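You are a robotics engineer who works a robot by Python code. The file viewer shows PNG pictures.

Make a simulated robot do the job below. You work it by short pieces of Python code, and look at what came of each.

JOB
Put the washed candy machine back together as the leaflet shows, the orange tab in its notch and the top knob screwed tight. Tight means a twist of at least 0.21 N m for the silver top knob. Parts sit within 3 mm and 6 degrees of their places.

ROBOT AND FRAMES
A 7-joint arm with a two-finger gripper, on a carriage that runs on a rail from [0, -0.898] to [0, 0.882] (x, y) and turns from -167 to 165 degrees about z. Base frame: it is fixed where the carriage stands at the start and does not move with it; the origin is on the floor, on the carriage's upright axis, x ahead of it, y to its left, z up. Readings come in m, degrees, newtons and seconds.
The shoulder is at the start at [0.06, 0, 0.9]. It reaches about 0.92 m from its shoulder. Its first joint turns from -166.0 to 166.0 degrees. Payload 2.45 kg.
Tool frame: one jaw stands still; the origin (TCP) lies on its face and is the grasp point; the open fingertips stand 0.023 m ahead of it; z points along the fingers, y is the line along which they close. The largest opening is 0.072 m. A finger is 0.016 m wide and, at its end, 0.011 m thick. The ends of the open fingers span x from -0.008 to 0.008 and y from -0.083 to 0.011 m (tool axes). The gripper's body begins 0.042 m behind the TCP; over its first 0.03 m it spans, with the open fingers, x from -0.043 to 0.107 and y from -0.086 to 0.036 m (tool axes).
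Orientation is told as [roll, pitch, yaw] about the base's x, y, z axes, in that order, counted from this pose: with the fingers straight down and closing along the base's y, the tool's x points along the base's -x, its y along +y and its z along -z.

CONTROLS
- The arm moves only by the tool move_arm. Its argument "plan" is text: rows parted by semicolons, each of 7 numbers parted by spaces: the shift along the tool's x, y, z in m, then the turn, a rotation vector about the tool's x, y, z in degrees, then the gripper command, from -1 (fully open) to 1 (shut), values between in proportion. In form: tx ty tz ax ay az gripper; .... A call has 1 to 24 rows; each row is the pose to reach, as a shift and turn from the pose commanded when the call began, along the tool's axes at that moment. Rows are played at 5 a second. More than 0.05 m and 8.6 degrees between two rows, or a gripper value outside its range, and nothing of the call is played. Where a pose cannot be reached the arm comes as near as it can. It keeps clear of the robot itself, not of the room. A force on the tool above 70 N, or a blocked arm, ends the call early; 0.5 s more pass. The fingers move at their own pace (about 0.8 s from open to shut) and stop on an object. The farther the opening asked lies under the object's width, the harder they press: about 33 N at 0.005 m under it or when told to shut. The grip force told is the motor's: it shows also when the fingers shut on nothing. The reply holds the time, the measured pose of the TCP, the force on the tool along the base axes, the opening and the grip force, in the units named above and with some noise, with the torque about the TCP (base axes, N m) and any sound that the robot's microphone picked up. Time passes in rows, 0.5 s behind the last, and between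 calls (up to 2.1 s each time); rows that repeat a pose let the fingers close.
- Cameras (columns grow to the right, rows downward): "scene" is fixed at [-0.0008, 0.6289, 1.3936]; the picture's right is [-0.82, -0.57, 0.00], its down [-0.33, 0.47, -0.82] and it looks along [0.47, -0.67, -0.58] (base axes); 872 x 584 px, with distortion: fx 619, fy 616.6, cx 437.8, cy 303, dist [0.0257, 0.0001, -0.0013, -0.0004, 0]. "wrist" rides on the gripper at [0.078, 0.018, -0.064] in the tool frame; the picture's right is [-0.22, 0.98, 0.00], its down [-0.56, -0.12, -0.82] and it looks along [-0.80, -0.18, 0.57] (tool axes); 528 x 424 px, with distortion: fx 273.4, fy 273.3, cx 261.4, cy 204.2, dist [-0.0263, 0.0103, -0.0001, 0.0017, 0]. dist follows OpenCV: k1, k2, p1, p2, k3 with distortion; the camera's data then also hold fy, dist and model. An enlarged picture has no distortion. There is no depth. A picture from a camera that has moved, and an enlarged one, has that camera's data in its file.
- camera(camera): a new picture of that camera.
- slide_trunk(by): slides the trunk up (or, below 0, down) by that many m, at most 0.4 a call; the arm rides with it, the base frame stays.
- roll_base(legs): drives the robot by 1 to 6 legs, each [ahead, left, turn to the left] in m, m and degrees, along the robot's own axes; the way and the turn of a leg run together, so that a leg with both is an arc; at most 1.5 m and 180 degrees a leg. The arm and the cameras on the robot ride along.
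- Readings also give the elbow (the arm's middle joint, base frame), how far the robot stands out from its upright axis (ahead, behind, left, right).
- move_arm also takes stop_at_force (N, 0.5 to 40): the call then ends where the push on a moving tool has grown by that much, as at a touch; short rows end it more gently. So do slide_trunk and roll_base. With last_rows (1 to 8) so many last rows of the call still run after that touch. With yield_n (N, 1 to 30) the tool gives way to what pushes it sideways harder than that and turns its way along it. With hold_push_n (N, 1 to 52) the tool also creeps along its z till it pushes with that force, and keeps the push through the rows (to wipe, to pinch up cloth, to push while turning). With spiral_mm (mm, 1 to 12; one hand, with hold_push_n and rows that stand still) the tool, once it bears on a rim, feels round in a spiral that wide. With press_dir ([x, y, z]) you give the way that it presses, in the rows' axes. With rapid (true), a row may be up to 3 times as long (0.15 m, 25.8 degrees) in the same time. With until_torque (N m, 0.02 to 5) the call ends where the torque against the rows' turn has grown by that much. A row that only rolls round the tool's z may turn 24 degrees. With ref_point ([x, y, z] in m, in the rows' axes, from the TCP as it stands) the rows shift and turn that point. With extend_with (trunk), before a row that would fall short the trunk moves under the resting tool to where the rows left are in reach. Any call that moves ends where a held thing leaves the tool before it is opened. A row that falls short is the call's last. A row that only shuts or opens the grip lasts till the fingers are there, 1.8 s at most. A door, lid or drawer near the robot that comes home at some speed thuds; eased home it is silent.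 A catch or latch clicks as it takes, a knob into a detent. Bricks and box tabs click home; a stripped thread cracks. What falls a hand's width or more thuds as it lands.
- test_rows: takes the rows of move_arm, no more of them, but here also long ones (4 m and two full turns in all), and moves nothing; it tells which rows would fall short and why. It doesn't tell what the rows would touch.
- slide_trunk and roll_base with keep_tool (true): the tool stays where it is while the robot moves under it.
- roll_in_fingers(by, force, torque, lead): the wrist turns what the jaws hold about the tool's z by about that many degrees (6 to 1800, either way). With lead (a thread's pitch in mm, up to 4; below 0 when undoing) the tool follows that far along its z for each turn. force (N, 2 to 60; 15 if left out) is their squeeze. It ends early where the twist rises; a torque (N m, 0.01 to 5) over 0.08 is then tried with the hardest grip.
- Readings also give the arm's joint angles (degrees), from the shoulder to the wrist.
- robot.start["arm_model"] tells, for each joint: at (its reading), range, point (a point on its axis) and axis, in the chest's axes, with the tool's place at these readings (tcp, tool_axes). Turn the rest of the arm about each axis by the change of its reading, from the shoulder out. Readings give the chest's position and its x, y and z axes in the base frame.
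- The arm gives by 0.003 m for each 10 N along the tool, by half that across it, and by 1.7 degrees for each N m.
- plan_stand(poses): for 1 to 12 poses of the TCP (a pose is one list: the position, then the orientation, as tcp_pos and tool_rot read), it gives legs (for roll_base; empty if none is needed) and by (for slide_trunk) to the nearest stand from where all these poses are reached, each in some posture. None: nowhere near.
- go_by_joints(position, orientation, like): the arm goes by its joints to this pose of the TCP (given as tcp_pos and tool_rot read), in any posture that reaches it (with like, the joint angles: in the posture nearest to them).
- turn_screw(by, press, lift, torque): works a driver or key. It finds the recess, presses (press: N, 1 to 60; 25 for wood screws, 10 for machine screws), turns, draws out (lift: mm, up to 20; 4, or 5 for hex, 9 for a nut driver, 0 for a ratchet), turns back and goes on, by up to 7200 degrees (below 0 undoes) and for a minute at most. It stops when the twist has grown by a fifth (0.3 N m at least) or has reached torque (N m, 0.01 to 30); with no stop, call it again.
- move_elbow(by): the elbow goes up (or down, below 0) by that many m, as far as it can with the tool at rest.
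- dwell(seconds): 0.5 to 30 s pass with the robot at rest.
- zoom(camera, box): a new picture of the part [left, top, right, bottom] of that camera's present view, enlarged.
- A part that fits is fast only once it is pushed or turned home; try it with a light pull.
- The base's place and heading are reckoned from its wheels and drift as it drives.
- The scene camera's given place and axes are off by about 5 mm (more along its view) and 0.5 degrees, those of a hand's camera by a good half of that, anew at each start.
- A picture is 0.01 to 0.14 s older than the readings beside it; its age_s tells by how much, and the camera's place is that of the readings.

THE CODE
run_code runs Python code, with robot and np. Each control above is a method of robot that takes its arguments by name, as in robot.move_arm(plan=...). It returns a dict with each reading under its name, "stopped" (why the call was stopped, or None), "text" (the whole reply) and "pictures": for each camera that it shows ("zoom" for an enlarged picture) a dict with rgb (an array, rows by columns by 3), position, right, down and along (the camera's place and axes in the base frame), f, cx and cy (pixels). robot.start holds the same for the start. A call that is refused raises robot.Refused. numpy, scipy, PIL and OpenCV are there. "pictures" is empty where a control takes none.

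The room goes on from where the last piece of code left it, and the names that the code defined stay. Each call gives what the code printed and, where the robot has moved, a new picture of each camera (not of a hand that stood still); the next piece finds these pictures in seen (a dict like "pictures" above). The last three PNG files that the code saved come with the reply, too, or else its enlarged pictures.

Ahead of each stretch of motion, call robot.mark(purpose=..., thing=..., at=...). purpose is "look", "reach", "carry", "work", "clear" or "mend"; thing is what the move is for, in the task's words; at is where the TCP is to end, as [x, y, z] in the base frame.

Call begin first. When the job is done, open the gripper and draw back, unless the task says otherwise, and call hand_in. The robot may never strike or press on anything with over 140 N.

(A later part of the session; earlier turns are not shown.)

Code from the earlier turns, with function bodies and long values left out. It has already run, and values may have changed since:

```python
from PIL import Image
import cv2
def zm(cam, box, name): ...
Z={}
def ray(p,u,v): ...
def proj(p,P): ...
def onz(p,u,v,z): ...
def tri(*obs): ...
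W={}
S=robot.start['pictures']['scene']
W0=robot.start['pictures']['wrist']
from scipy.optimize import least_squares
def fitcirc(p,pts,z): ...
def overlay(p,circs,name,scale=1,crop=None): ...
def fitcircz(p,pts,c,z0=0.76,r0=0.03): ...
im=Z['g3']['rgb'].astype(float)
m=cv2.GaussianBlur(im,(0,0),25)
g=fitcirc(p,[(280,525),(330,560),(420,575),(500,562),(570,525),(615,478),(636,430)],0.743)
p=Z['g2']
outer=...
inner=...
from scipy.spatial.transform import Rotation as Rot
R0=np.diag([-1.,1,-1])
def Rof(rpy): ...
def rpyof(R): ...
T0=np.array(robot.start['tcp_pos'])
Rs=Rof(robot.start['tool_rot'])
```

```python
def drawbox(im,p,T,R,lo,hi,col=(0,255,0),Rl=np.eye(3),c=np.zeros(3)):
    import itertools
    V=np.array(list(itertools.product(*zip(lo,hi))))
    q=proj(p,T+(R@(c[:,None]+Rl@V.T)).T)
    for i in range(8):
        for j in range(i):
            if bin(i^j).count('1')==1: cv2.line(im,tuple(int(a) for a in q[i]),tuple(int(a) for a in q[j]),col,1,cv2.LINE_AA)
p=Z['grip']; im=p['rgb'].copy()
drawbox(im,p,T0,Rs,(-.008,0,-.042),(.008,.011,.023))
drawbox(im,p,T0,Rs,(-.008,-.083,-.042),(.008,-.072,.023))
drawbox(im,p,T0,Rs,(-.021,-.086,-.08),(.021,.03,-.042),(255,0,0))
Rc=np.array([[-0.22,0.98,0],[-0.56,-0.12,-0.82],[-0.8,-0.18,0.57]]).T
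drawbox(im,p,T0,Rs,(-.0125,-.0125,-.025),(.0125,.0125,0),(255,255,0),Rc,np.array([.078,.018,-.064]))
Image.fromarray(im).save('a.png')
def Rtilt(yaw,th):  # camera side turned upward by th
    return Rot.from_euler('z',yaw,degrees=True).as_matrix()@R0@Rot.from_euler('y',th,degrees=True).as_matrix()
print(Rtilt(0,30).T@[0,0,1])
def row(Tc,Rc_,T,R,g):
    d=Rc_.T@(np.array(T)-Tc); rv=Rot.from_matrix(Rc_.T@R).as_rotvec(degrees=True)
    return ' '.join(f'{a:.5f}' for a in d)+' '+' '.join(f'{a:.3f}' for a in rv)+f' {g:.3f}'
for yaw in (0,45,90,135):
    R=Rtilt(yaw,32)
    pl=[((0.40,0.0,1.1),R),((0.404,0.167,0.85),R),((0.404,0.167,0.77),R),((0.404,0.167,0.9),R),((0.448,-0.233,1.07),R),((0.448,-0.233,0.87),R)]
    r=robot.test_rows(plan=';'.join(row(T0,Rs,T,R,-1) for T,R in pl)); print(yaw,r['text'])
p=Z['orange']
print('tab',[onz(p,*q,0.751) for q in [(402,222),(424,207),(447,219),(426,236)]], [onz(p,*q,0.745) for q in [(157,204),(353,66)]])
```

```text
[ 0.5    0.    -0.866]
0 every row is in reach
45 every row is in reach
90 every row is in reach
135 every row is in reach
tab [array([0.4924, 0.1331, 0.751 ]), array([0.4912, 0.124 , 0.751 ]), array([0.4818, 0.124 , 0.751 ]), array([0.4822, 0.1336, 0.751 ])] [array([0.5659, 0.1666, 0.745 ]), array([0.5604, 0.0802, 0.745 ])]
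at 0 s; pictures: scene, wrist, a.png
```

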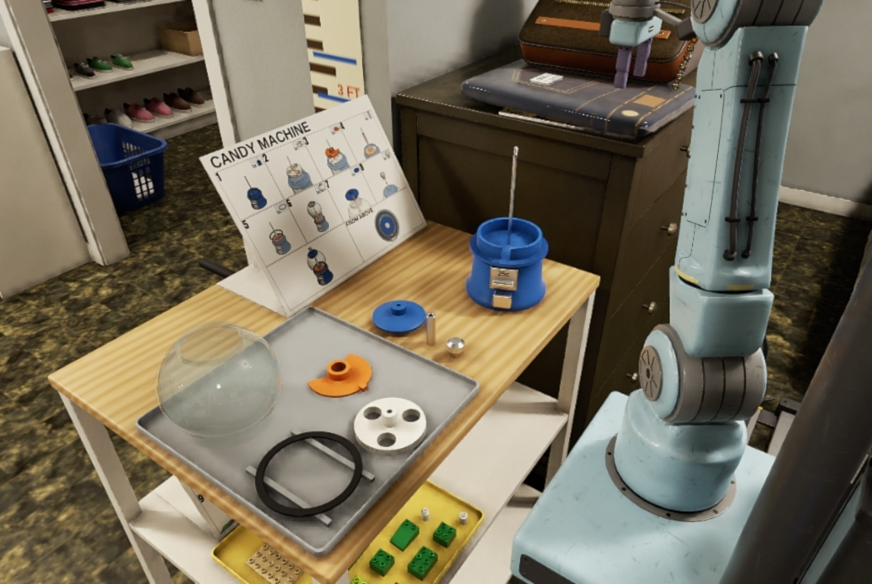

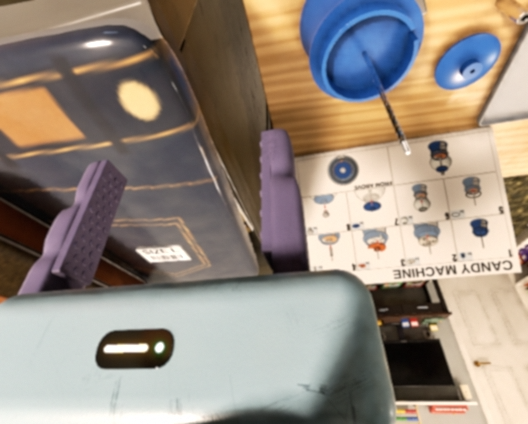

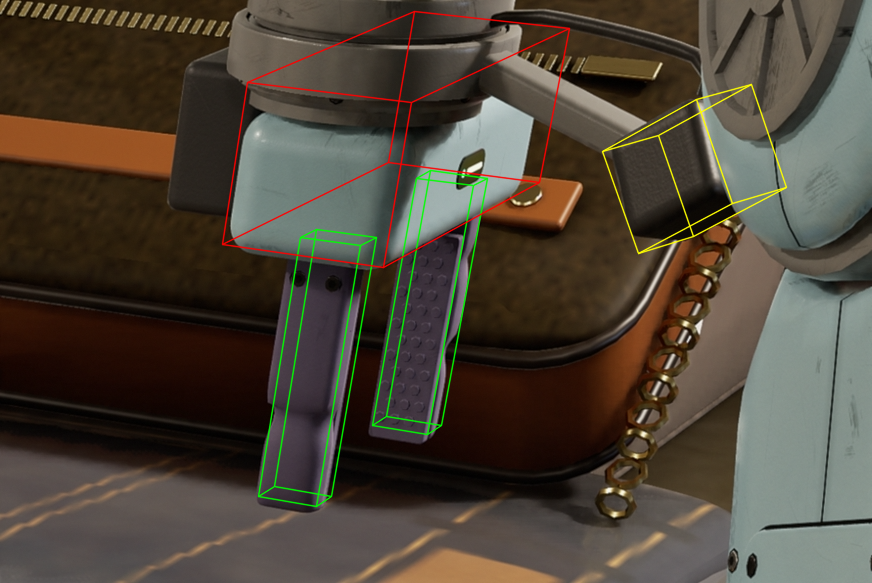

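```python
from scipy.spatial.transform import Slerp
from scipy.special import comb
def G(w): return float(np.clip(1-2*w/0.072,-1,1))
cmd={'T':T0.copy(),'R':Rs.copy(),'g':-1.0}
LOG=[]
def brief(r):
    print({k:r[k] for k in ('time','tcp_pos','tool_rot','wrist_force','wrist_torque','width','gripper_force','joint angles','stopped') if k in r})
    known=set(robot.start.keys())
    ex={k:v for k,v in r.items() if k not in known}
    if ex: print('  EXTRA',ex)
def bez(ctrl,n=400):
    ctrl=np.array(ctrl,float); m=len(ctrl)-1; t=np.linspace(0,1,n)[:,None]
    return sum(comb(m,i)*t**i*(1-t)**(m-i)*ctrl[i] for i in range(m+1))
def rounded(pts,rad):
    pts=[np.array(p,float) for p in pts]; out=[pts[0]]
    if np.isscalar(rad): rad=[rad]*len(pts)
    for i in range(1,len(pts)-1):
        a,b,c=pts[i-1:i+2]; la=np.linalg.norm(a-b); lc=np.linalg.norm(c-b)
        ra=min(rad[i-1],la*(0.9 if i==1 else 0.5)); rc=min(rad[i-1],lc*(0.9 if i==len(pts)-2 else 0.5))
        out+=list(bez([b+(a-b)/la*ra,b,b+(c-b)/lc*rc],30))
    out.append(pts[-1]); return np.array(out)
def plan_path(pts,R=None,g=None,rad=0.06,vmax=0.042,wmax=7.5,rspan=(0,1),gspan=(0,1),nmin=2,n=None):
    P=rounded([cmd['T']]+list(pts),rad); s=np.r_[0,np.cumsum(np.linalg.norm(np.diff(P,axis=0),axis=1))]; L=max(s[-1],1e-9)
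    R=cmd['R'] if R is None else R; g=cmd['g'] if g is None else g
    sl=Slerp([0,1],Rot.from_matrix([cmd['R'],R]))
    for N in range(nmin if n is None else n,25):
        v=np.minimum(1,np.minimum(np.arange(1,N+1),np.arange(N,0,-1))/3.5); u=np.cumsum(v)/v.sum()
        Ts=np.stack([np.interp(u*L,s,P[:,k]) for k in range(3)],1)
        ur=np.clip((u-rspan[0])/(rspan[1]-rspan[0]),0,1); Rr=sl(ur)
        ug=np.clip((u-gspan[0])/(gspan[1]-gspan[0]),0,1); gs=cmd['g']+(g-cmd['g'])*(ug>0)
        dT=np.linalg.norm(np.diff(np.vstack([cmd['T'],Ts]),axis=0),axis=1).max()
        dR=np.abs(np.diff(np.r_[0,ur])).max()*np.degrees(Rot.from_matrix(cmd['R'].T@R).magnitude())
        if dT<=vmax and dR<=wmax: break
    assert dT<0.0495 and dR<8.55,(dT,dR)
    return [(Ts[i],Rr[i].as_matrix(),gs[i]) for i in range(N)]
def ptxt(poses): return ';'.join(row(cmd['T'],cmd['R'],T,R,g) for T,R,g in poses)
def play(poses,**kw):
    r=robot.move_arm(plan=ptxt(poses),**kw); LOG.append(r); brief(r)
    T,R,g=poses[-1]
    if r['stopped'] or 'hold_push_n' in kw or 'yield_n' in kw:
        cmd.update(T=np.array(r['tcp_pos']),R=Rof(r['tool_rot']),g=g); print(r['text'])
    else:
        cmd.update(T=np.array(T,float),R=R,g=g); print('  meas-cmd mm',(np.array(r['tcp_pos'])-T)*1e3,'deg',Rot.from_matrix(Rof(r['tool_rot'])@R.T).as_rotvec(degrees=True))
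    return r
def test(poses): print(len(poses),robot.test_rows(plan=ptxt(poses))['text'])
for i in range(4):
    r=robot.camera(camera='wrist'); print({k:v for k,v in r.items() if k not in('pictures',)}, r['pictures']['wrist']['position'],r['pictures']['wrist']['along'])
```

```text
{'stopped': None, 'text': 'taken', 'taken': ''} [ 0.2508 -0.3246  1.1978] [ 0.7996 -0.1778 -0.5735]
{'stopped': None, 'text': 'taken', 'taken': ''} [ 0.2508 -0.3246  1.1978] [ 0.7996 -0.1778 -0.5735]
{'stopped': None, 'text': 'taken', 'taken': ''} [ 0.2508 -0.3246  1.1978] [ 0.7996 -0.1778 -0.5735]
{'stopped': None, 'text': 'taken', 'taken': ''} [ 0.2508 -0.3246  1.1978] [ 0.7996 -0.1778 -0.5735]
at 0 s; pictures: none, as the robot has not moved
```

```python
cmd['T']=np.array([0.3291,-0.3424,1.1337]); cmd['R']=R0.copy()
Rw=Rtilt(90,35)
def tcp_for(P,R,off): return np.array(P,float)-R@np.array(off,float)
Tpre=tcp_for((0.404,0.167,0.7705+0.045),Rw,(0,-0.016,0.012))
ps=plan_path([(0.37,0.17,1.10),Tpre],R=Rw,g=G(0.042),rad=0.25,vmax=0.046,rspan=(0.03,0.9))
test(ps)
robot.mark(purpose='reach',thing='white wheel',at=list(map(float,Tpre)))
r=play(ps)
```

```text
18 every row is in reach
{'time': 4.2, 'tcp_pos': [0.3888, 0.1753, 0.8232], 'tool_rot': [-0.3, 35.0, 90.1], 'wrist_force': [-0.4, 0.7, -0.6], 'wrist_torque': [-0.01, 0.01, 0.02], 'width': 0.042, 'gripper_force': 0.1, 'joint angles': [-7.2, 37.5, 44.3, 120.0, -74.1, 88.0, -32.4], 'stopped': None}
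  EXTRA {"joints allow a turn about the tool's z of": [210.0, -140.0]}
  meas-cmd mm [ 0.8     1.4171 -2.1298] deg [ 0.0002 -0.2457  0.2721]
at 4 s; pictures: scene, wrist
```

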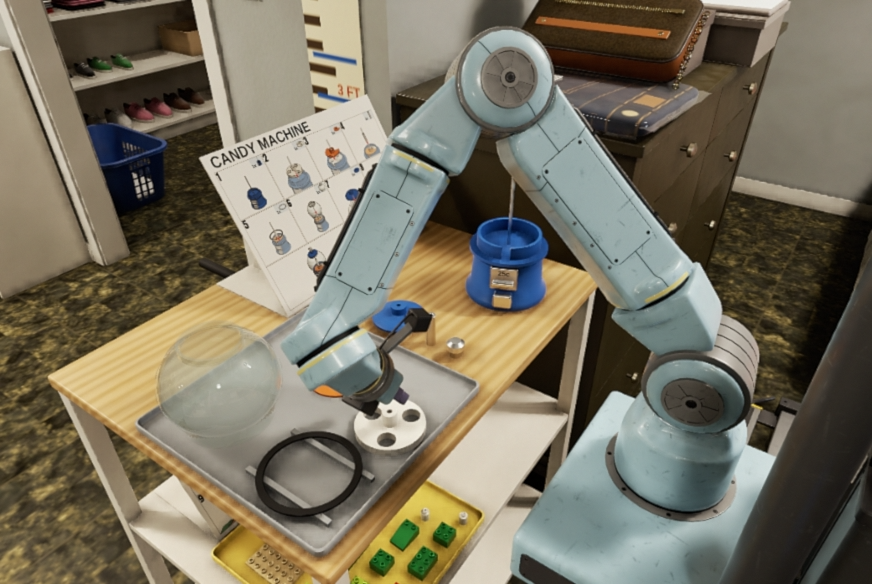

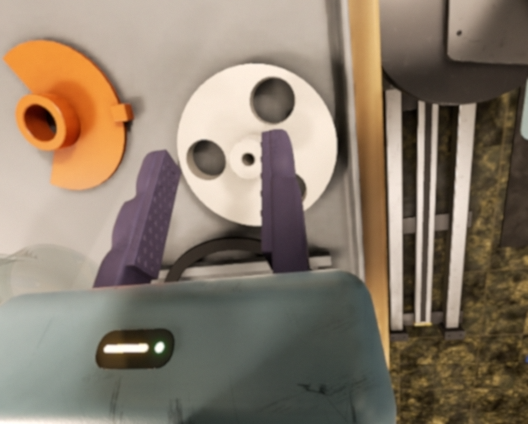

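```python
print(r['text'])
W['wheel']=zm('wrist',[165,55,365,235],'a.png')
W['whub']=zm('wrist',[205,120,300,196],'b.png')
W['or']=zm('wrist',[0,30,190,200],'c.png')
for p in (r['pictures']['wrist'],seen['wrist'],W['wheel']): print(p['position'],p['right'],p['down'],p['along'])
def camR(p): 
    M=np.array([p['right'],p['down'],p['along']]).T; U,_,V=np.linalg.svd(M); return U@V
for rr in (robot.start,r):
    p=rr['pictures']['wrist']; R=Rof(rr['tool_rot']); print(R.T@(p['position']-np.array(rr['tcp_pos'])), (R.T@camR(p)).T)
```

```text
time: 4.2
tcp_pos: [0.3888, 0.1753, 0.8232]
tool_rot: [-0.3, 35.0, 90.1]
wrist_force: [-0.4, 0.7, -0.6]
wrist_torque: [-0.01, 0.01, 0.02]
width: 0.042
gripper_force: 0.1
joint angles: [-7.2, 37.5, 44.3, 120.0, -74.1, 88.0, -32.4]
elbow: [0.324, 0.0625, 1.2046]
joints allow a turn about the tool's z of: [210.0, -140.0]
trunk travel left (down, up): [-0.383, 0.207]
robot x, y, heading: [0.0, 0.0006, -0.3]
stands out: [0.466, 0.228, 1.092, 1.108]
chest position: [-0.0007, -0.0008, 0.9]
chest axes: [[1.0, 0.0, 0.0], [0.0, 1.0, 0.0], [0.0, 0.0, 1.0]]
Traceback (most recent call last):
  File "code15", line 6, in <module>
    for p in (r['pictures']['wrist'],seen['wrist'],W['wheel']): print(p['position'],p['right'],p['down'],p['along'])
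              ~~~~~~~~~~~~~^^^^^^^^^
KeyError: 'wrist'
at 4 s; pictures: a.png, b.png, c.png
```

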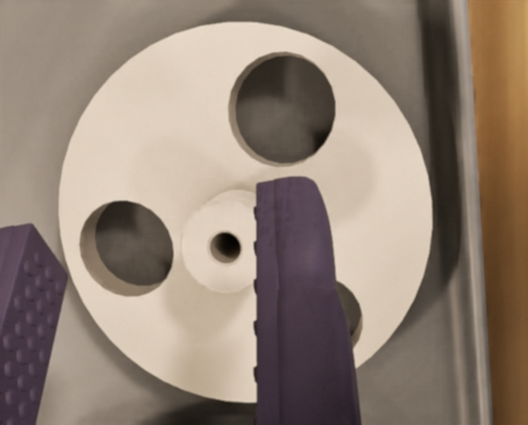

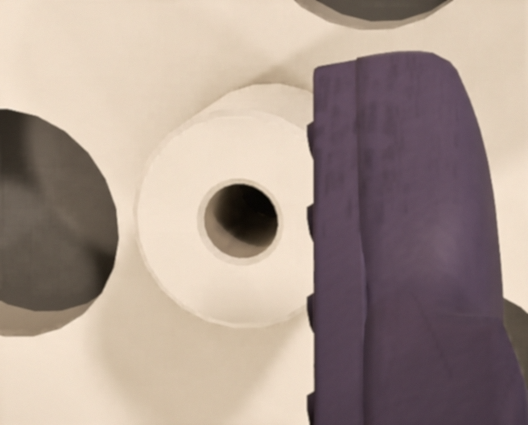

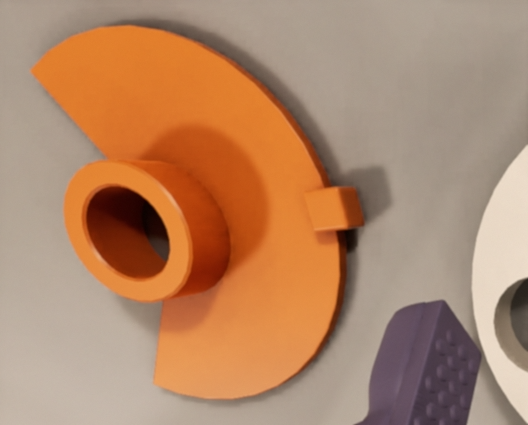

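```python
def camR(p): 
    M=np.array([p['right'],p['down'],p['along']]).T; U,_,V=np.linalg.svd(M); return U@V
for rr,p in ((robot.start,W0),(r,seen['wrist']),(r,W['wheel'])):
    R=Rof(rr['tool_rot']); print(p['position'],R.T@(p['position']-np.array(rr['tcp_pos'])), (R.T@camR(p)).T.ravel())
W1=seen['wrist']
print('wheel hole',tri((Z['orange'],553.5,347),(W['whub'],240,221)))
print('or hole',tri((Z['orange'],306.5,130.5),(W['or'],126,232)))
print('or c1',tri((Z['orange'],353,66),(W['or'],32,70)))
print('or c2',tri((Z['orange'],157,204),(W['or'],154,385)))
for z in (0.752,0.754,0.756): print(z,fitcirc(W['wheel'],[(59,205),(432,210),(240,21),(245,402),(110,79),(380,82),(110,340),(380,347)],z))
W['fing']=zm('wrist',[90,110,320,295],'a.png')
Image.fromarray(cv2.resize(W['fing']['rgb'],None,fx=2,fy=2,interpolation=cv2.INTER_CUBIC)).save('a.png')
Z['hand1']=zm('scene',[320,290,460,450],'b.png')
```

```text
[ 0.2508 -0.3246  1.1978] [ 0.0789  0.0178 -0.064 ] [-0.2159  0.9764 -0.0007 -0.5599 -0.1244 -0.8192 -0.8    -0.1764  0.5735]
[0.3703 0.1481 0.9223] [ 0.0791  0.0182 -0.0657] [-0.2163  0.9763 -0.0022 -0.561  -0.1261 -0.8182 -0.7991 -0.1757  0.575 ]
[0.3703 0.1481 0.9223] [ 0.0791  0.0182 -0.0657] [-0.2163  0.9763 -0.0022 -0.561  -0.1261 -0.8182 -0.7991 -0.1757  0.575 ]
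wheel hole (array([0.3997, 0.1716, 0.7822]), [6.504054536825875e-05, 6.504054536810486e-05])
or hole (array([0.5315, 0.131 , 0.7659]), [0.0013102805247514557, 0.001310280524751424])
or c1 (array([0.5519, 0.088 , 0.7527]), [0.0014028844076164658, 0.0014028844076164999])
or c2 (array([0.5588, 0.1719, 0.7514]), [0.001214924008123994, 0.001214924008123944])
0.752 (array([0.4014, 0.173 , 0.0504]), np.float64(0.0002948111718448429))
0.754 (array([0.4011, 0.1727, 0.0498]), np.float64(0.0002913489150506432))
0.756 (array([0.4007, 0.1724, 0.0493]), np.float64(0.00028788665823403087))
at 4 s; pictures: a.png, b.png
```

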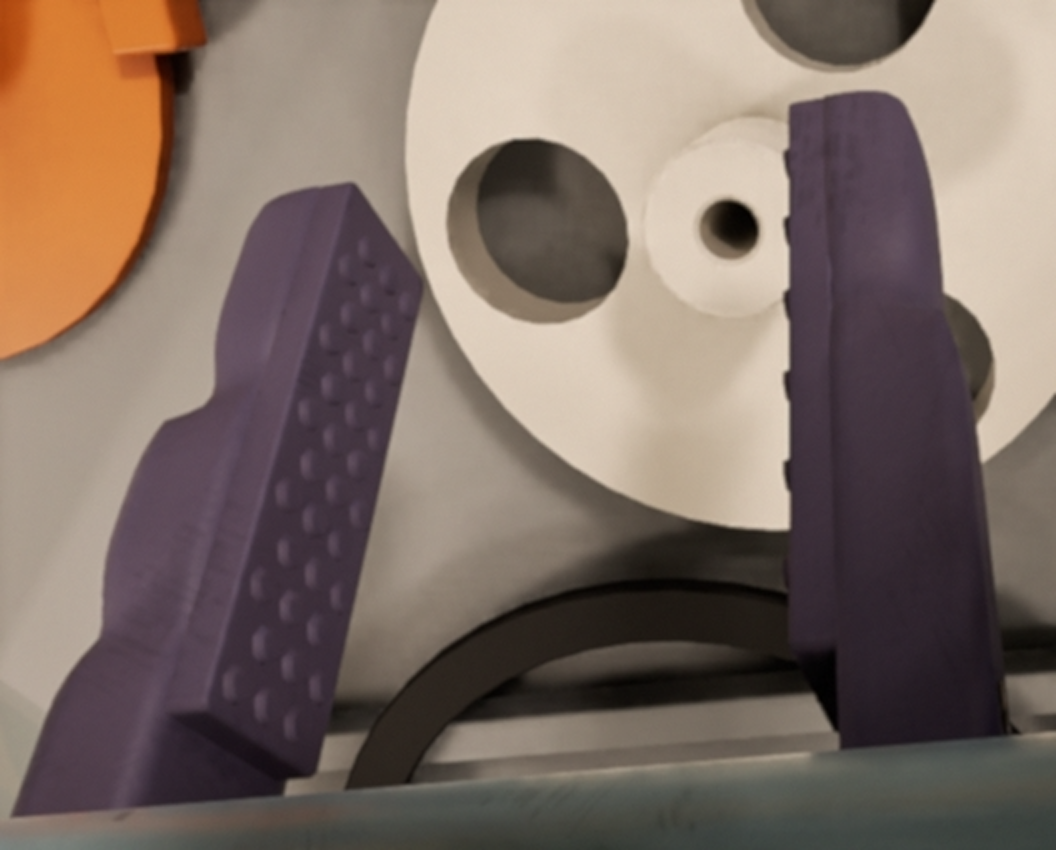

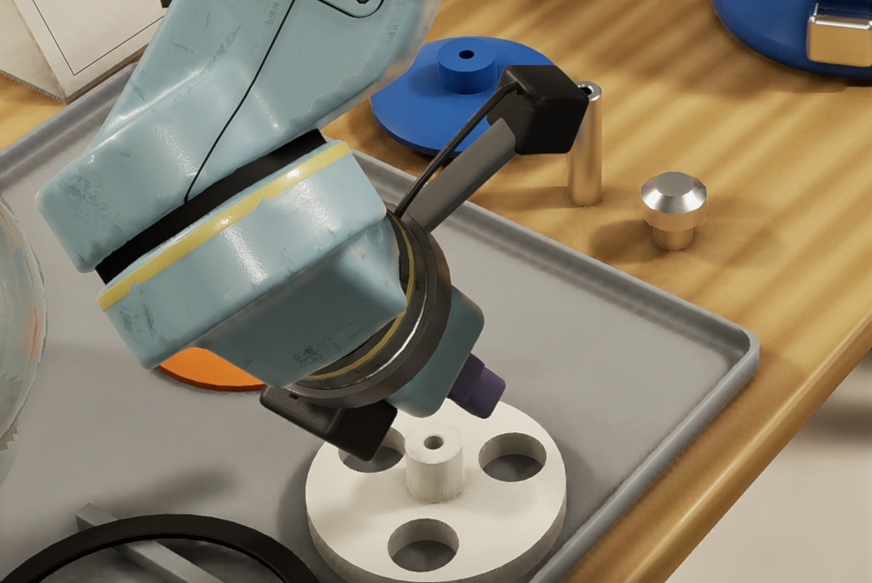

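```python
al=np.array([-0.7997,-0.1778,0.5736]);al/=np.linalg.norm(al); ri=np.array([al[1],-al[0],0]);ri/=np.linalg.norm(ri); 
RM=np.array([ri,np.cross(al,ri),al]).T; TM=np.array([0.0784,0.0175,-0.064])
def toolpose(p):
    R=camR(p)@RM.T; return np.array(p['position'])-R@TM,R
def is_scene(p): return np.linalg.norm(np.array(p['position'])-S['position'])<1e-3
CAL=np.zeros(12)
def cor(p,c=None):
    c=CAL if c is None else c
    e=c[:6] if is_scene(p) else c[6:12]
    R=camR(p); q=dict(p); q['position']=np.array(p['position'])+R@e[:3]
    R2=R@Rot.from_rotvec(e[3:]).as_matrix(); q['right'],q['down'],q['along']=R2.T; return q
h=lambda u,v:((u-.5)/2,(v-.5)/2)
OBS={'rodtop':[(Z['rod'],440.5,57),(W['rod'],311,311)],
'thr':[(Z['rod'],437.5,95),(W['rod'],285,249)],
'foot':[(Z['base'],430,215),(W['base'],262,177)],
'lid':[(Z['small'],279.5,145),(W['lid'],268,301.5)],
'sleeve':[(Z['small'],513.5,218),(W['lid'],488,75)],
'nL':[(Z['base'],395,232),(W['base'],439,131)],
'nR':[(Z['base'],439,235),(W['base'],429,94)],
'wheel':[(Z['orange'],553.5,346),(W['whub'],240,221)],
'or':[(Z['orange'],306.5,130.5),(W['or'],126.5,232)],
'oc1':[(Z['orange'],353,66),(W['or'],32,70)],
'oc2':[(Z['orange'],157,204),(W['or'],154,385)],
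'wh1':[(Z['orange'],659,366),(W['wheel'],282,109)],
'wh2':[(Z['orange'],471,354.5),(W['wheel'],127,248)],
}
# tool-frame points: (picture,u,v, sx, y, sz)
TOBS=[(W['fing'],*h(354,183),1,-.042,1),(W['fing'],*h(421,281),-1,-.042,1),(W['fing'],*h(207,709),1,-.042,-1),(W['fing'],*h(314,776),-1,-.042,-1),
(W['fing'],*h(790,104),1,0,1),(W['fing'],*h(791,652),1,0,-1),
(Z['grip'],368,436,-1,-.0722,1),(Z['grip'],422,444,1,-.0722,1),(Z['grip'],463,237,1,-.0722,-1)]
def BA(verbose=True):
    global CAL,PT
    names=list(OBS); X0=np.array([tri(*[(cor(p),u,v) for p,u,v in OBS[n]])[0] for n in names])
    def res(x):
        c=x[:12]; pad=x[12:15]; X=x[15:].reshape(-1,3); out=[]
        for n,P in zip(names,X):
            for p,u,v in OBS[n]:
                q=cor(p,c); d=np.linalg.norm(P-q['position']); sig=np.hypot(0.8,0.00015*p['f']/d)
                out+=list((proj(q,P)[0]-(u,v))/sig)
        for o in TOBS:
            p,u,v,sx,y,sz=o[:6]
            T,R=toolpose(o[6] if len(o)>6 else (W0 if is_scene(p) else p))
            P=T+R@np.array([sx*pad[0],y,pad[1] if sz>0 else pad[2]]); q=cor(p,c); d=np.linalg.norm(P-q['position'])
            out+=list((proj(q,P)[0]-(u,v))/np.hypot(0.8,0.00025*p['f']/d))
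        out+=list(c/np.array([.004,.004,.008,.007,.007,.007,.002,.002,.004,.004,.004,.004]))
        out+=list((pad-[.008,.023,-.023])/[.0004,.0004,.003])
        i,j=names.index('rodtop'),names.index('foot'); out+=list((X[i,:2]-X[j,:2])/0.0002)
        return np.array(out)
    s=least_squares(res,np.r_[CAL,.008,.023,-.023,X0.ravel()],x_scale=1e-3)
    CAL=s.x[:12]; PT=dict(zip(names,s.x[15:].reshape(-1,3)))
    sd=np.sqrt(np.diag(np.linalg.inv(s.jac.T@s.jac)))
    if verbose:
        print('rms',np.sqrt(np.mean(s.fun**2)),'max',np.abs(s.fun).max(),np.abs(s.fun).argmax()); print(CAL,'\n',sd[:12],s.x[12:15])
        for i,n in enumerate(names): print(n,PT[n],sd[15+3*i:18+3*i])
    return s
s=BA(); print(toolpose(W1)[0],cmd['T'],rpyof(toolpose(W1)[1]),toolpose(W0)[0],rpyof(toolpose(W0)[1]))
```

```text
rms 0.9199311771197238 max 2.6501543416536824 54
[-0.0027  0.0058 -0.004   0.0052  0.0018 -0.0004 -0.001   0.0002 -0.002
 -0.0003 -0.001   0.0017] 
 [0.0022 0.0028 0.002  0.0027 0.0024 0.0006 0.0003 0.0004 0.0006 0.0016
 0.0027 0.0013] [ 0.0075  0.0233 -0.0308]
rodtop [ 0.4484 -0.2339  1.0206] [0.0005 0.0006 0.0005]
thr [ 0.4483 -0.234   1.007 ] [0.0005 0.0006 0.0006]
foot [ 0.4483 -0.2338  0.8391] [0.0005 0.0007 0.0007]
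lid [ 0.5532 -0.0435  0.7725] [0.0009 0.0011 0.0009]
sleeve [ 0.4699 -0.0229  0.7982] [0.0008 0.001  0.0008]
nL [ 0.433  -0.1795  0.8623] [0.0006 0.0008 0.0007]
nR [ 0.4191 -0.186   0.8627] [0.0006 0.0007 0.0007]
wheel [0.4016 0.1718 0.7791] [0.0003 0.0004 0.0011]
or [0.5356 0.1299 0.7629] [0.0012 0.0005 0.0014]
oc1 [0.5567 0.0858 0.7492] [0.0016 0.0008 0.0018]
oc2 [0.5624 0.1717 0.7491] [0.0011 0.0005 0.0013]
wh1 [0.3855 0.1441 0.7573] [0.0004 0.0003 0.0012]
wh2 [0.4333 0.1716 0.757 ] [0.0005 0.0004 0.0012]
[0.3879 0.1756 0.8249] [0.388  0.1739 0.8253] [-0.1214 35.0688 90.1555] [ 0.3292 -0.3421  1.1338] [ 0.0405 -0.0122 -0.0331]
at 4 s; pictures: none, as the robot has not moved
```

```python
def sync(p=None,rot=False):
    p=p or robot.camera(camera='wrist')['pictures']['wrist']
    T,R=toolpose(p); print('sync d mm',(T-cmd['T'])*1e3,'deg',Rot.from_matrix(R@cmd['R'].T).as_rotvec(degrees=True)); cmd['T']=T
    if rot: cmd['R']=R
    return T,R
sync()
Tg=tcp_for((0.4016,0.1718,0.7738),Rw,(0,-0.0118,0.012))
ps=plan_path([Tg+[-0.002,0,0.015],Tg],vmax=0.015)
ps+= [(Tg,Rw,G(0.012))]*2
robot.mark(purpose='reach',thing='white wheel',at=list(map(float,Tg)))
r=play(ps)
W['wg']=zm('wrist',[170,100,290,196],'a.png')
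print(toolpose(W['wg'])[0]-Tg)
```

```text
sync d mm [-0.1389  1.682  -0.4264] deg [-0.0686 -0.0995  0.2252]
{'time': 6.6, 'tcp_pos': [0.3897, 0.1783, 0.7843], 'tool_rot': [-0.3, 35.0, 90.1], 'wrist_force': [0.6, -0.9, 0.1], 'wrist_torque': [0.03, -0.05, 0.02], 'width': 0.0213, 'gripper_force': 30.0, 'joint angles': [-8.6, 43.0, 43.1, 120.4, -77.4, 85.4, -26.4], 'stopped': None}
  EXTRA {'mean force': [0.0, 0.31, 0.24], "joints allow a turn about the tool's z of": [360.0, -140.0]}
  meas-cmd mm [-0.1    -0.3829  0.6702] deg [ 0.0002 -0.2457  0.2721]
[ 0.001  -0.0003  0.0008]
at 7 s; pictures: scene, wrist, a.png
```

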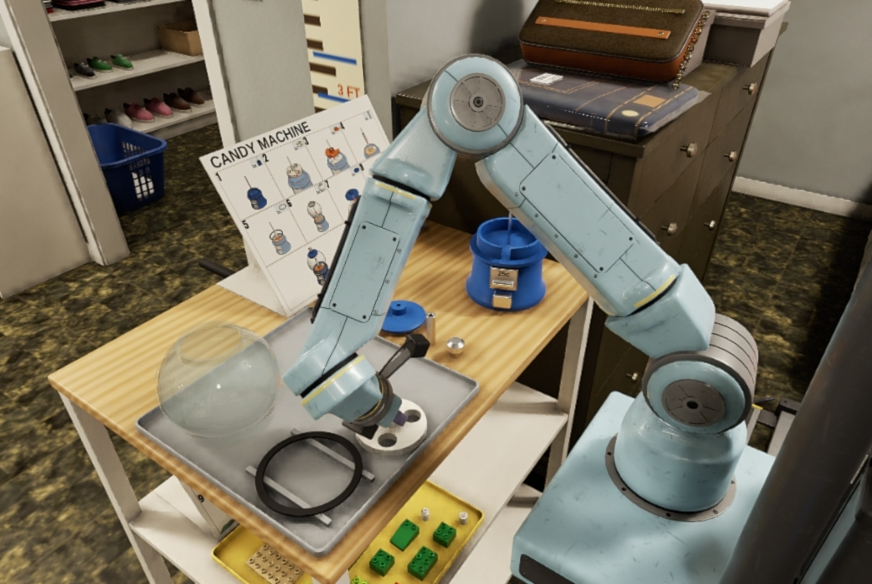

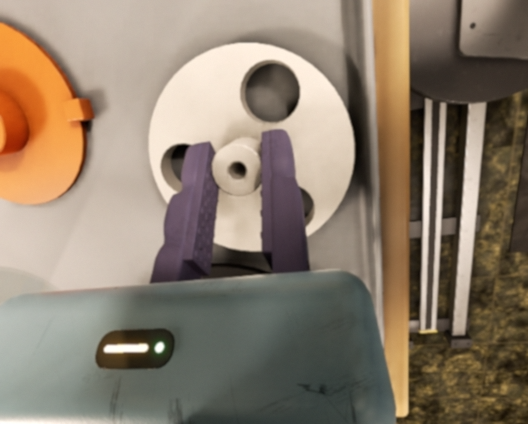

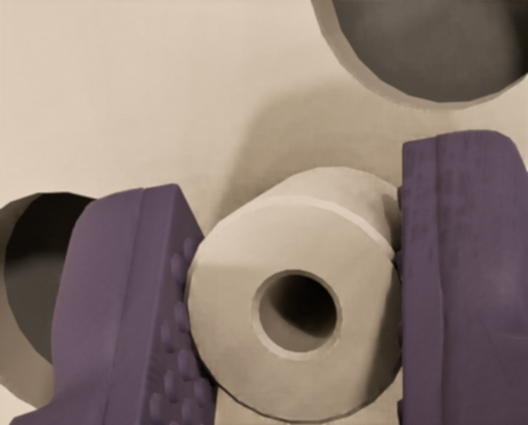

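```python
p=cor(W['wg']); Tn,Rn=toolpose(W['wg'])
for z in (0.777,0.779,0.781):
    hh=onz(p,296.5,315,z); print(z,hh,Rn.T@(hh-Tn), fitcirc(p,[(188,300),(402,330),(290,195),(300,422),(215,228),(220,390),(370,395)],z-0.0005))
W['wg2']=zm('wrist',[130,30,380,260],'b.png')
Z['lf']=zm('scene',[275,130,360,200],'a.png')
```

```text
0.777 [0.4019 0.1722 0.777 ] [ 0.0008 -0.0111  0.0096] (array([0.4023, 0.1721, 0.0106]), np.float64(0.00042122024277780994))
0.779 [0.4014 0.1718 0.779 ] [ 0.0022 -0.0105  0.0082] (array([0.4018, 0.1717, 0.0104]), np.float64(0.00041337533155188025))
0.781 [0.4009 0.1714 0.781 ] [ 0.0037 -0.01    0.0068] (array([0.4012, 0.1713, 0.0102]), np.float64(0.0004055304203588808))
at 7 s; pictures: b.png, a.png
```

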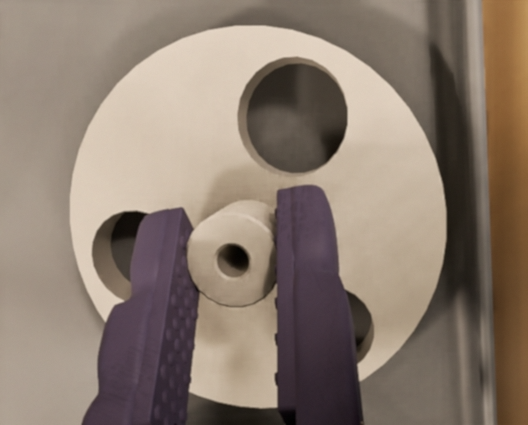

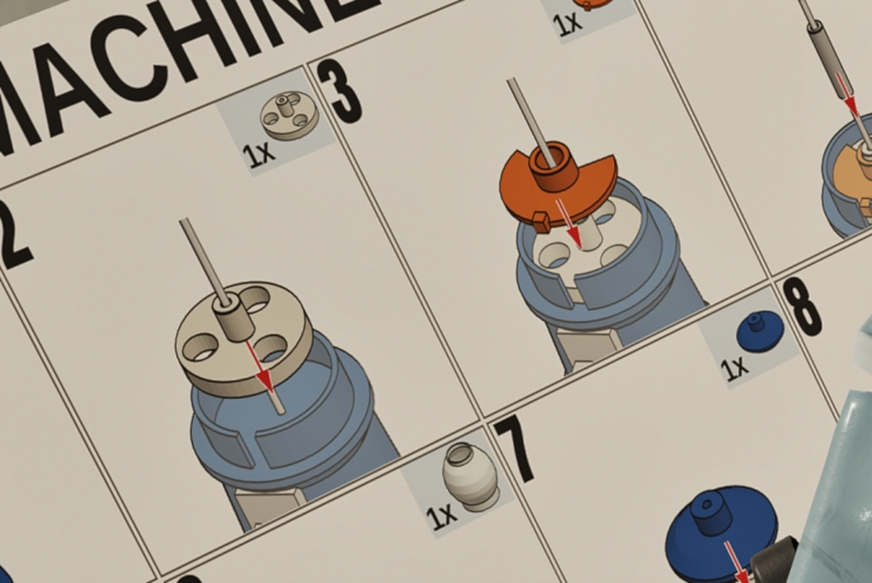

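```python
for z in (0.755,0.757,0.759):
    print(z,fitcirc(cor(W['wheel']),[(59,205),(432,210),(240,21),(245,402),(110,79),(380,82),(110,340),(380,347)],z)[0],fitcirc(cor(W['wg2']),[(69.5,205),(446.5,220),(250,25),(258,408)],z)[0])
holeT=Rn.T@(np.array([0.4016,0.1718,0.7452])-Tn)  # bottom of the bore in tool frame
Rw_meas=Rn.copy()
print(holeT)
ROD=np.array([0.4483,-0.2339]); RODTOP=1.0206
Rb=Rtilt(144,35)
Th=tcp_for((*ROD,RODTOP+0.008),Rb,holeT)
ps=plan_path([cmd['T']+[0,0,0.10],(0.41,-0.04,1.10),Th+[0,0,0.022],Th],R=Rb,rad=[0.07,0.12,0.03],rspan=(0.12,0.9))
test(ps)
robot.mark(purpose='carry',thing='white wheel',at=list(map(float,Th)))
r=play(ps)
W['wh']=zm('wrist',[130,30,380,260],'a.png')
Z['wh']=zm('scene',[465,95,565,175],'b.png')
print(toolpose(W['wh'])[0]-Th,rpyof(toolpose(W['wh'])[1]))
```

```text
0.755 [0.4021 0.1722 0.0502] [0.402  0.1722 0.0501]
0.757 [0.4017 0.1719 0.0496] [0.4015 0.1718 0.0493]
0.759 [0.4013 0.1716 0.049 ] [0.4011 0.1715 0.0485]
[-0.0172 -0.0106  0.0359]
17 every row is in reach
{'time': 11.7, 'tcp_pos': [0.4379, -0.2382, 1.0675], 'tool_rot': [0.0, 35.2, 143.9], 'wrist_force': [-1.0, 0.2, -2.0], 'wrist_torque': [-0.01, 0.0, 0.0], 'width': 0.0208, 'gripper_force': 29.9, 'joint angles': [-43.5, -4.1, -71.0, 114.2, -25.0, 38.3, -172.1], 'stopped': None}
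  EXTRA {"joints allow a turn about the tool's z of": [350.0, -30.0]}
  meas-cmd mm [ 1.1282  0.468  -0.353 ] deg [-0.1177 -0.1617 -0.1   ]
[ 0.0016 -0.0007 -0.0002] [  0.0574  35.1455 143.7886]
at 12 s; pictures: scene, wrist, a.png, b.png
```

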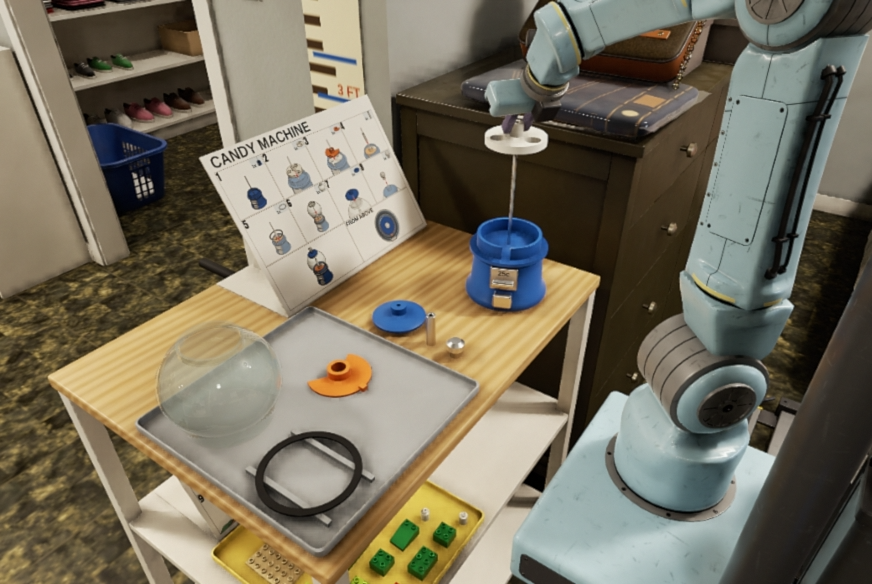

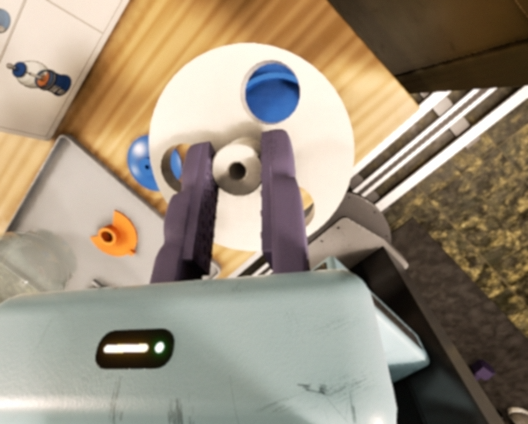

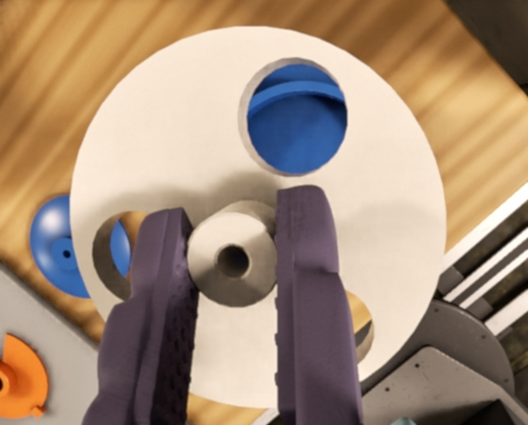

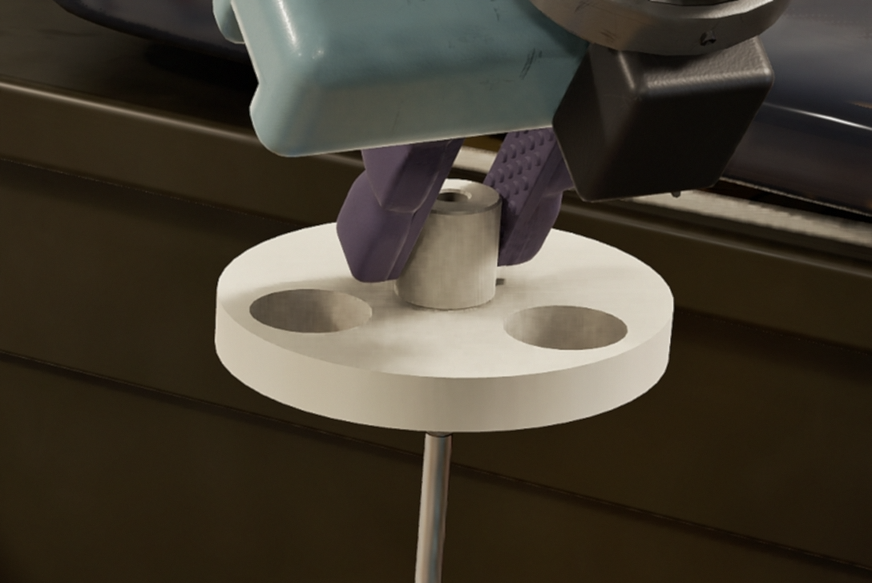

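```python
W['wh_hub']=zm('wrist',[170,100,290,196],'a.png')
W['wh_lid']=zm('wrist',[75,130,195,260],'b.png')
Z['wh_hub']=zm('scene',[485,105,548,165],'c.png')
```

```text
at 12 s; pictures: a.png, b.png, c.png
```

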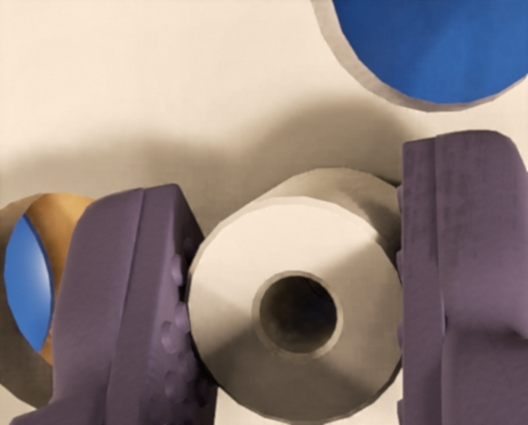

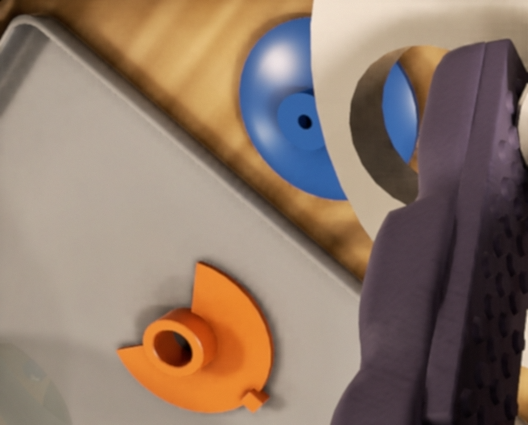

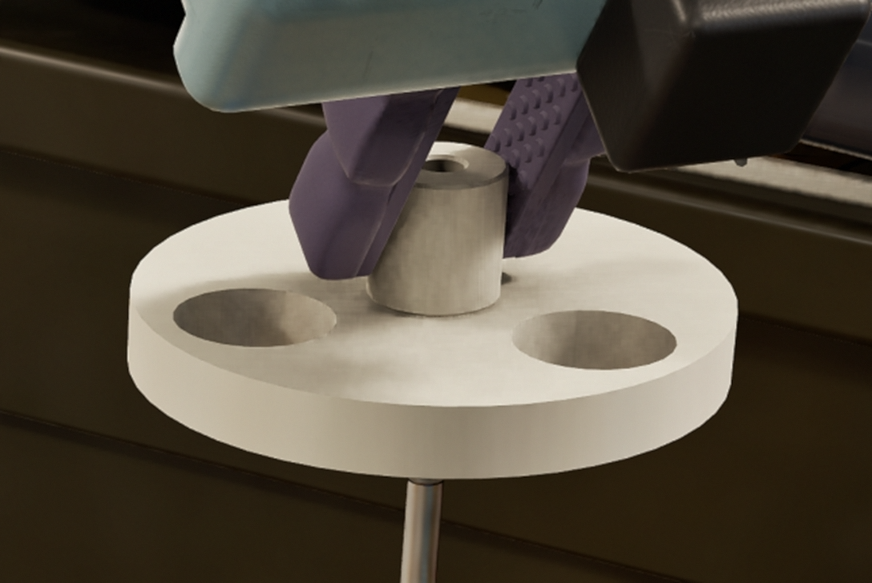

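```python
OBS['lid'].append((W['wh_lid'],305,122))
OBS['or'].append((W['wh_lid'],173,348))
OBS['oc1'].append((W['wh_lid'],197,262))
OBS['oc2'].append((W['wh_lid'],117,351))
OBS['hub_h']=[(Z['wh_hub'],441,164),(W['wh_hub'],297.5,315)]
OBS['wh2_h']=[(Z['wh_hub'],255,317.5),(W['wh'],132,255)]
del OBS['wh2_h']
s=BA()
Tn,Rn=toolpose(W['wh']); print('bore bottom by tool',Tn+Rn@holeT,'hub top in tool',Rn.T@(PT['hub_h']-Tn))
zt=PT['hub_h'][2]-0.022
for dz in (-.001,0,.001):
  print(fitcirc(cor(Z['wh_hub']),[(130,290),(738,305),(430,406),(250,384),(620,385),(200,225),(660,235)],zt+dz), fitcirc(cor(W['wh']),[(70,205),(446,220),(250,26),(258,408)],zt+dz))
```

```text
rms 0.9202533211213765 max 2.7696588462125087 66
[ 0.0011  0.0045 -0.0072  0.0032 -0.0023 -0.0001 -0.0013 -0.0002 -0.002
 -0.001   0.0009  0.0017] 
 [0.0015 0.0026 0.0012 0.0025 0.0015 0.0004 0.0002 0.0004 0.0005 0.001
 0.0006 0.0007] [ 0.0076  0.0236 -0.0304]
rodtop [ 0.4484 -0.2335  1.0204] [0.0003 0.0003 0.0005]
thr [ 0.4482 -0.2336  1.0068] [0.0004 0.0003 0.0005]
foot [ 0.4484 -0.2333  0.8386] [0.0003 0.0003 0.0006]
lid [ 0.5533 -0.0423  0.7721] [0.0004 0.0003 0.0006]
sleeve [ 0.4698 -0.022   0.7978] [0.0003 0.0003 0.0006]
nL [ 0.433  -0.1789  0.8619] [0.0003 0.0003 0.0006]
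nR [ 0.4191 -0.1854  0.8623] [0.0003 0.0003 0.0006]
wheel [0.4018 0.1718 0.7775] [0.0003 0.0003 0.0008]
or [0.5377 0.1294 0.7603] [0.0005 0.0003 0.0007]
oc1 [0.5595 0.0847 0.746 ] [0.0005 0.0003 0.0007]
oc2 [0.5645 0.1717 0.7465] [0.0006 0.0003 0.0008]
wh1 [0.3856 0.1439 0.7555] [0.0003 0.0003 0.0009]
wh2 [0.4339 0.1717 0.7552] [0.0004 0.0003 0.0009]
hub_h [ 0.4502 -0.2345  1.0608] [0.0002 0.0002 0.0005]
bore bottom by tool [ 0.45   -0.2347  1.0284] hub top in tool [ 0.0015 -0.0109  0.0094]
(array([ 0.4517, -0.2366,  0.0502]), np.float64(0.0018165172136935803)) (array([ 0.45  , -0.2343,  0.05  ]), np.float64(3.983450361252916e-05))
(array([ 0.4504, -0.2341,  0.0501]), np.float64(0.0018114190921948575)) (array([ 0.45  , -0.2346,  0.0496]), np.float64(3.9526345015229725e-05))
(array([ 0.4491, -0.2317,  0.05  ]), np.float64(0.0018063209702361416)) (array([ 0.45  , -0.2349,  0.0492]), np.float64(3.921818645204189e-05))
at 12 s; pictures: none, as the robot has not moved
```

```python
sync()
Ta=cmd['T']+[-0.0017,0.001,0]
dzs=[-.002,-.005,-.007,-.009,-.011,-.013,-.016,-.02,-.03,-.05,-.07,-.09]
ps=[(Ta+[0,0,d],Rb,cmd['g']) for d in dzs]
test(ps+[(Ta+[0,0,-0.19],Rb,cmd['g'])])
robot.mark(purpose='carry',thing='white wheel',at=list(map(float,Ta+[0,0,-0.188])))
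r=play(ps,stop_at_force=4)
Tn,Rn=toolpose(robot.camera(camera='wrist')['pictures']['wrist']); print(Tn-Ta,rpyof(Rn))
Z['t']=zm('scene',[440,110,590,260],'b.png')
```

```text
sync d mm [ 1.6381 -0.6626 -0.231 ] deg [-0.1237 -0.0899 -0.2444]
13 every row is in reach
{'time': 14.4, 'tcp_pos': [0.4357, -0.2376, 1.042], 'tool_rot': [-0.1, 35.2, 143.9], 'wrist_force': [0.5, -0.8, -0.6], 'wrist_torque': [0.01, 0.03, -0.05], 'width': 0.0211, 'gripper_force': 29.8, 'joint angles': [-58.5, -7.6, -83.1, 117.9, -35.1, 35.0, -160.9], 'stopped': "stopped in row 10: the force on the tool changed by as much as was asked; the commanded pose now lies on the row's line, as far along as the tool got"}
  EXTRA {"joints allow a turn about the tool's z of": [350.0, -30.0], 'stopped in row 10': "the force on the tool changed by as much as was asked; the commanded pose now lies on the row's line, as far along as the tool got"}
time: 14.4
tcp_pos: [0.4357, -0.2376, 1.042]
tool_rot: [-0.1, 35.2, 143.9]
wrist_force: [0.5, -0.8, -0.6]
wrist_torque: [0.01, 0.03, -0.05]
width: 0.0211
gripper_force: 29.8
joint angles: [-58.5, -7.6, -83.1, 117.9, -35.1, 35.0, -160.9]
elbow: [0.0666, -0.0631, 1.3037]
joints allow a turn about the tool's z of: [350.0, -30.0]
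trunk travel left (down, up): [-0.383, 0.207]
robot x, y, heading: [0.0, 0.0006, -0.3]
stands out: [0.477, 0.228, 1.092, 1.108]
chest position: [-0.0006, -0.0008, 0.8998]
chest axes: [[1.0, 0.0, -0.0001], [0.0, 1.0, 0.0], [0.0001, 0.0, 1.0]]
stopped in row 10: the force on the tool changed by as much as was asked; the commanded pose now lies on the row's line, as far along as the tool got
[-0.0015 -0.0005 -0.0255] [ -0.1067  35.2242 143.7193]
at 14 s; pictures: scene, wrist, b.png
```

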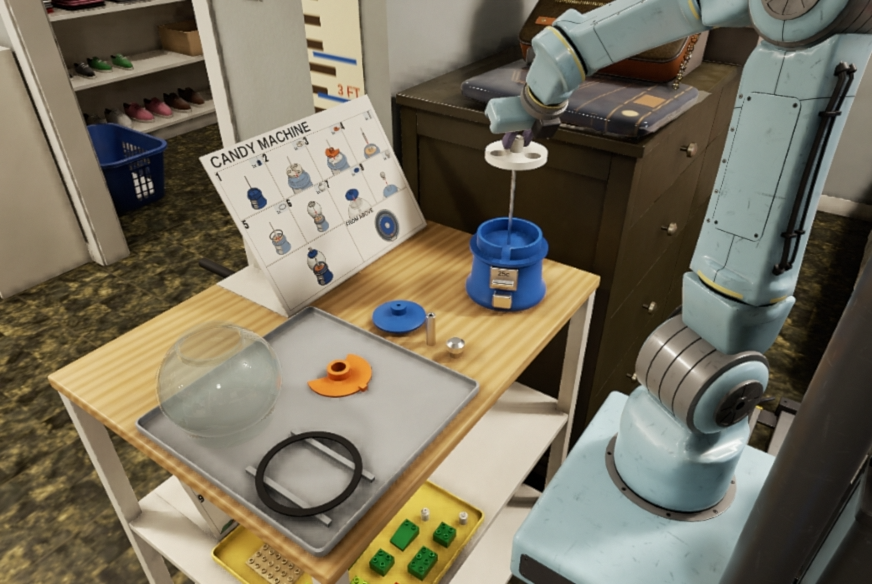

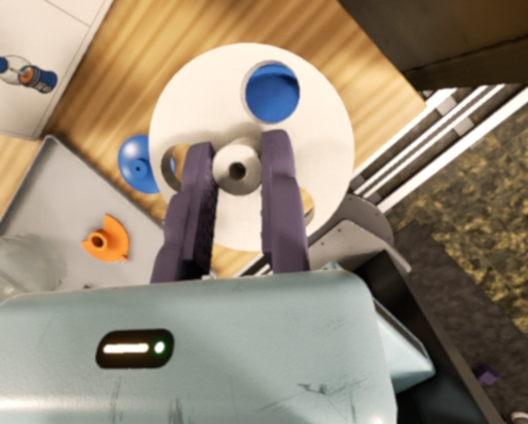

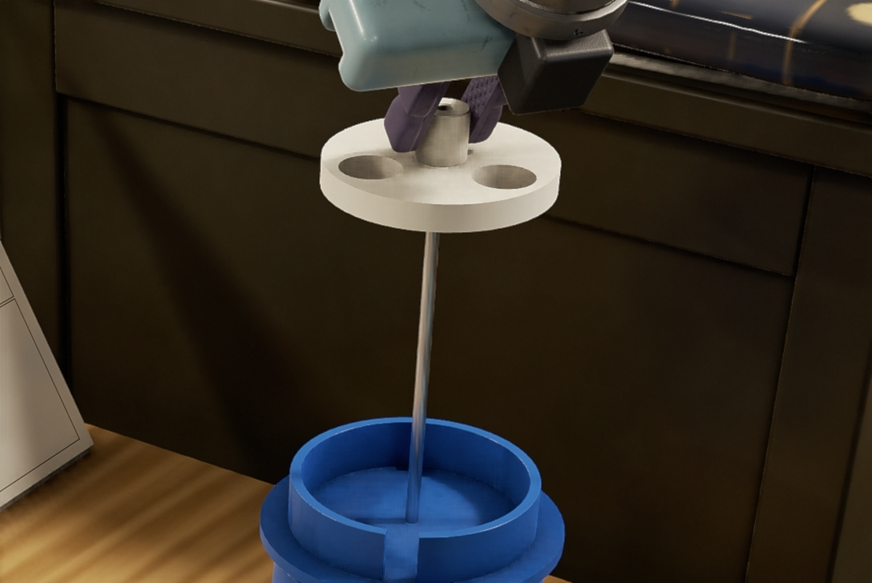

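```python
def shift(a,b,box):
    l,t,rr,bb=box
    A=cv2.cvtColor(a['rgb'],cv2.COLOR_RGB2GRAY).astype(np.float32); B=cv2.cvtColor(b['rgb'],cv2.COLOR_RGB2GRAY).astype(np.float32)
    m=25; l0=max(l-m,0); t0=max(t-m,0)
    res=cv2.matchTemplate(B[t0:bb+m,l0:rr+m],A[t:bb,l:rr],cv2.TM_CCOEFF_NORMED); _,mx,_,(x,y)=cv2.minMaxLoc(res)
    def sp(v): return 0.5*(v[0]-v[2])/(v[0]-2*v[1]+v[2]) if len(v)==3 else 0
    return round(float(x+sp(res[y,max(x-1,0):x+2])+l0-l),2),round(float(y+sp(res[max(y-1,0):y+2,x])+t0-t),2),round(mx,3)
def basecheck(name='a.png'):
    b=zm('scene',[440,200,580,320],name); print('base shift px (0.37mm/px): coin',shift(Z['base'],b,(335,335,480,530)),'right',shift(Z['base'],b,(560,300,640,480)),'left',shift(Z['base'],b,(200,300,270,480))); return b
b=basecheck()
W['t']=zm('wrist',[170,100,290,196],'b.png')
```

```text
base shift px (0.37mm/px): coin (0.0, 0.0, 0.998) right (0.0, 0.01, 1.0) left (0.01, 0.0, 0.999)
at 14 s; pictures: a.png, b.png
```

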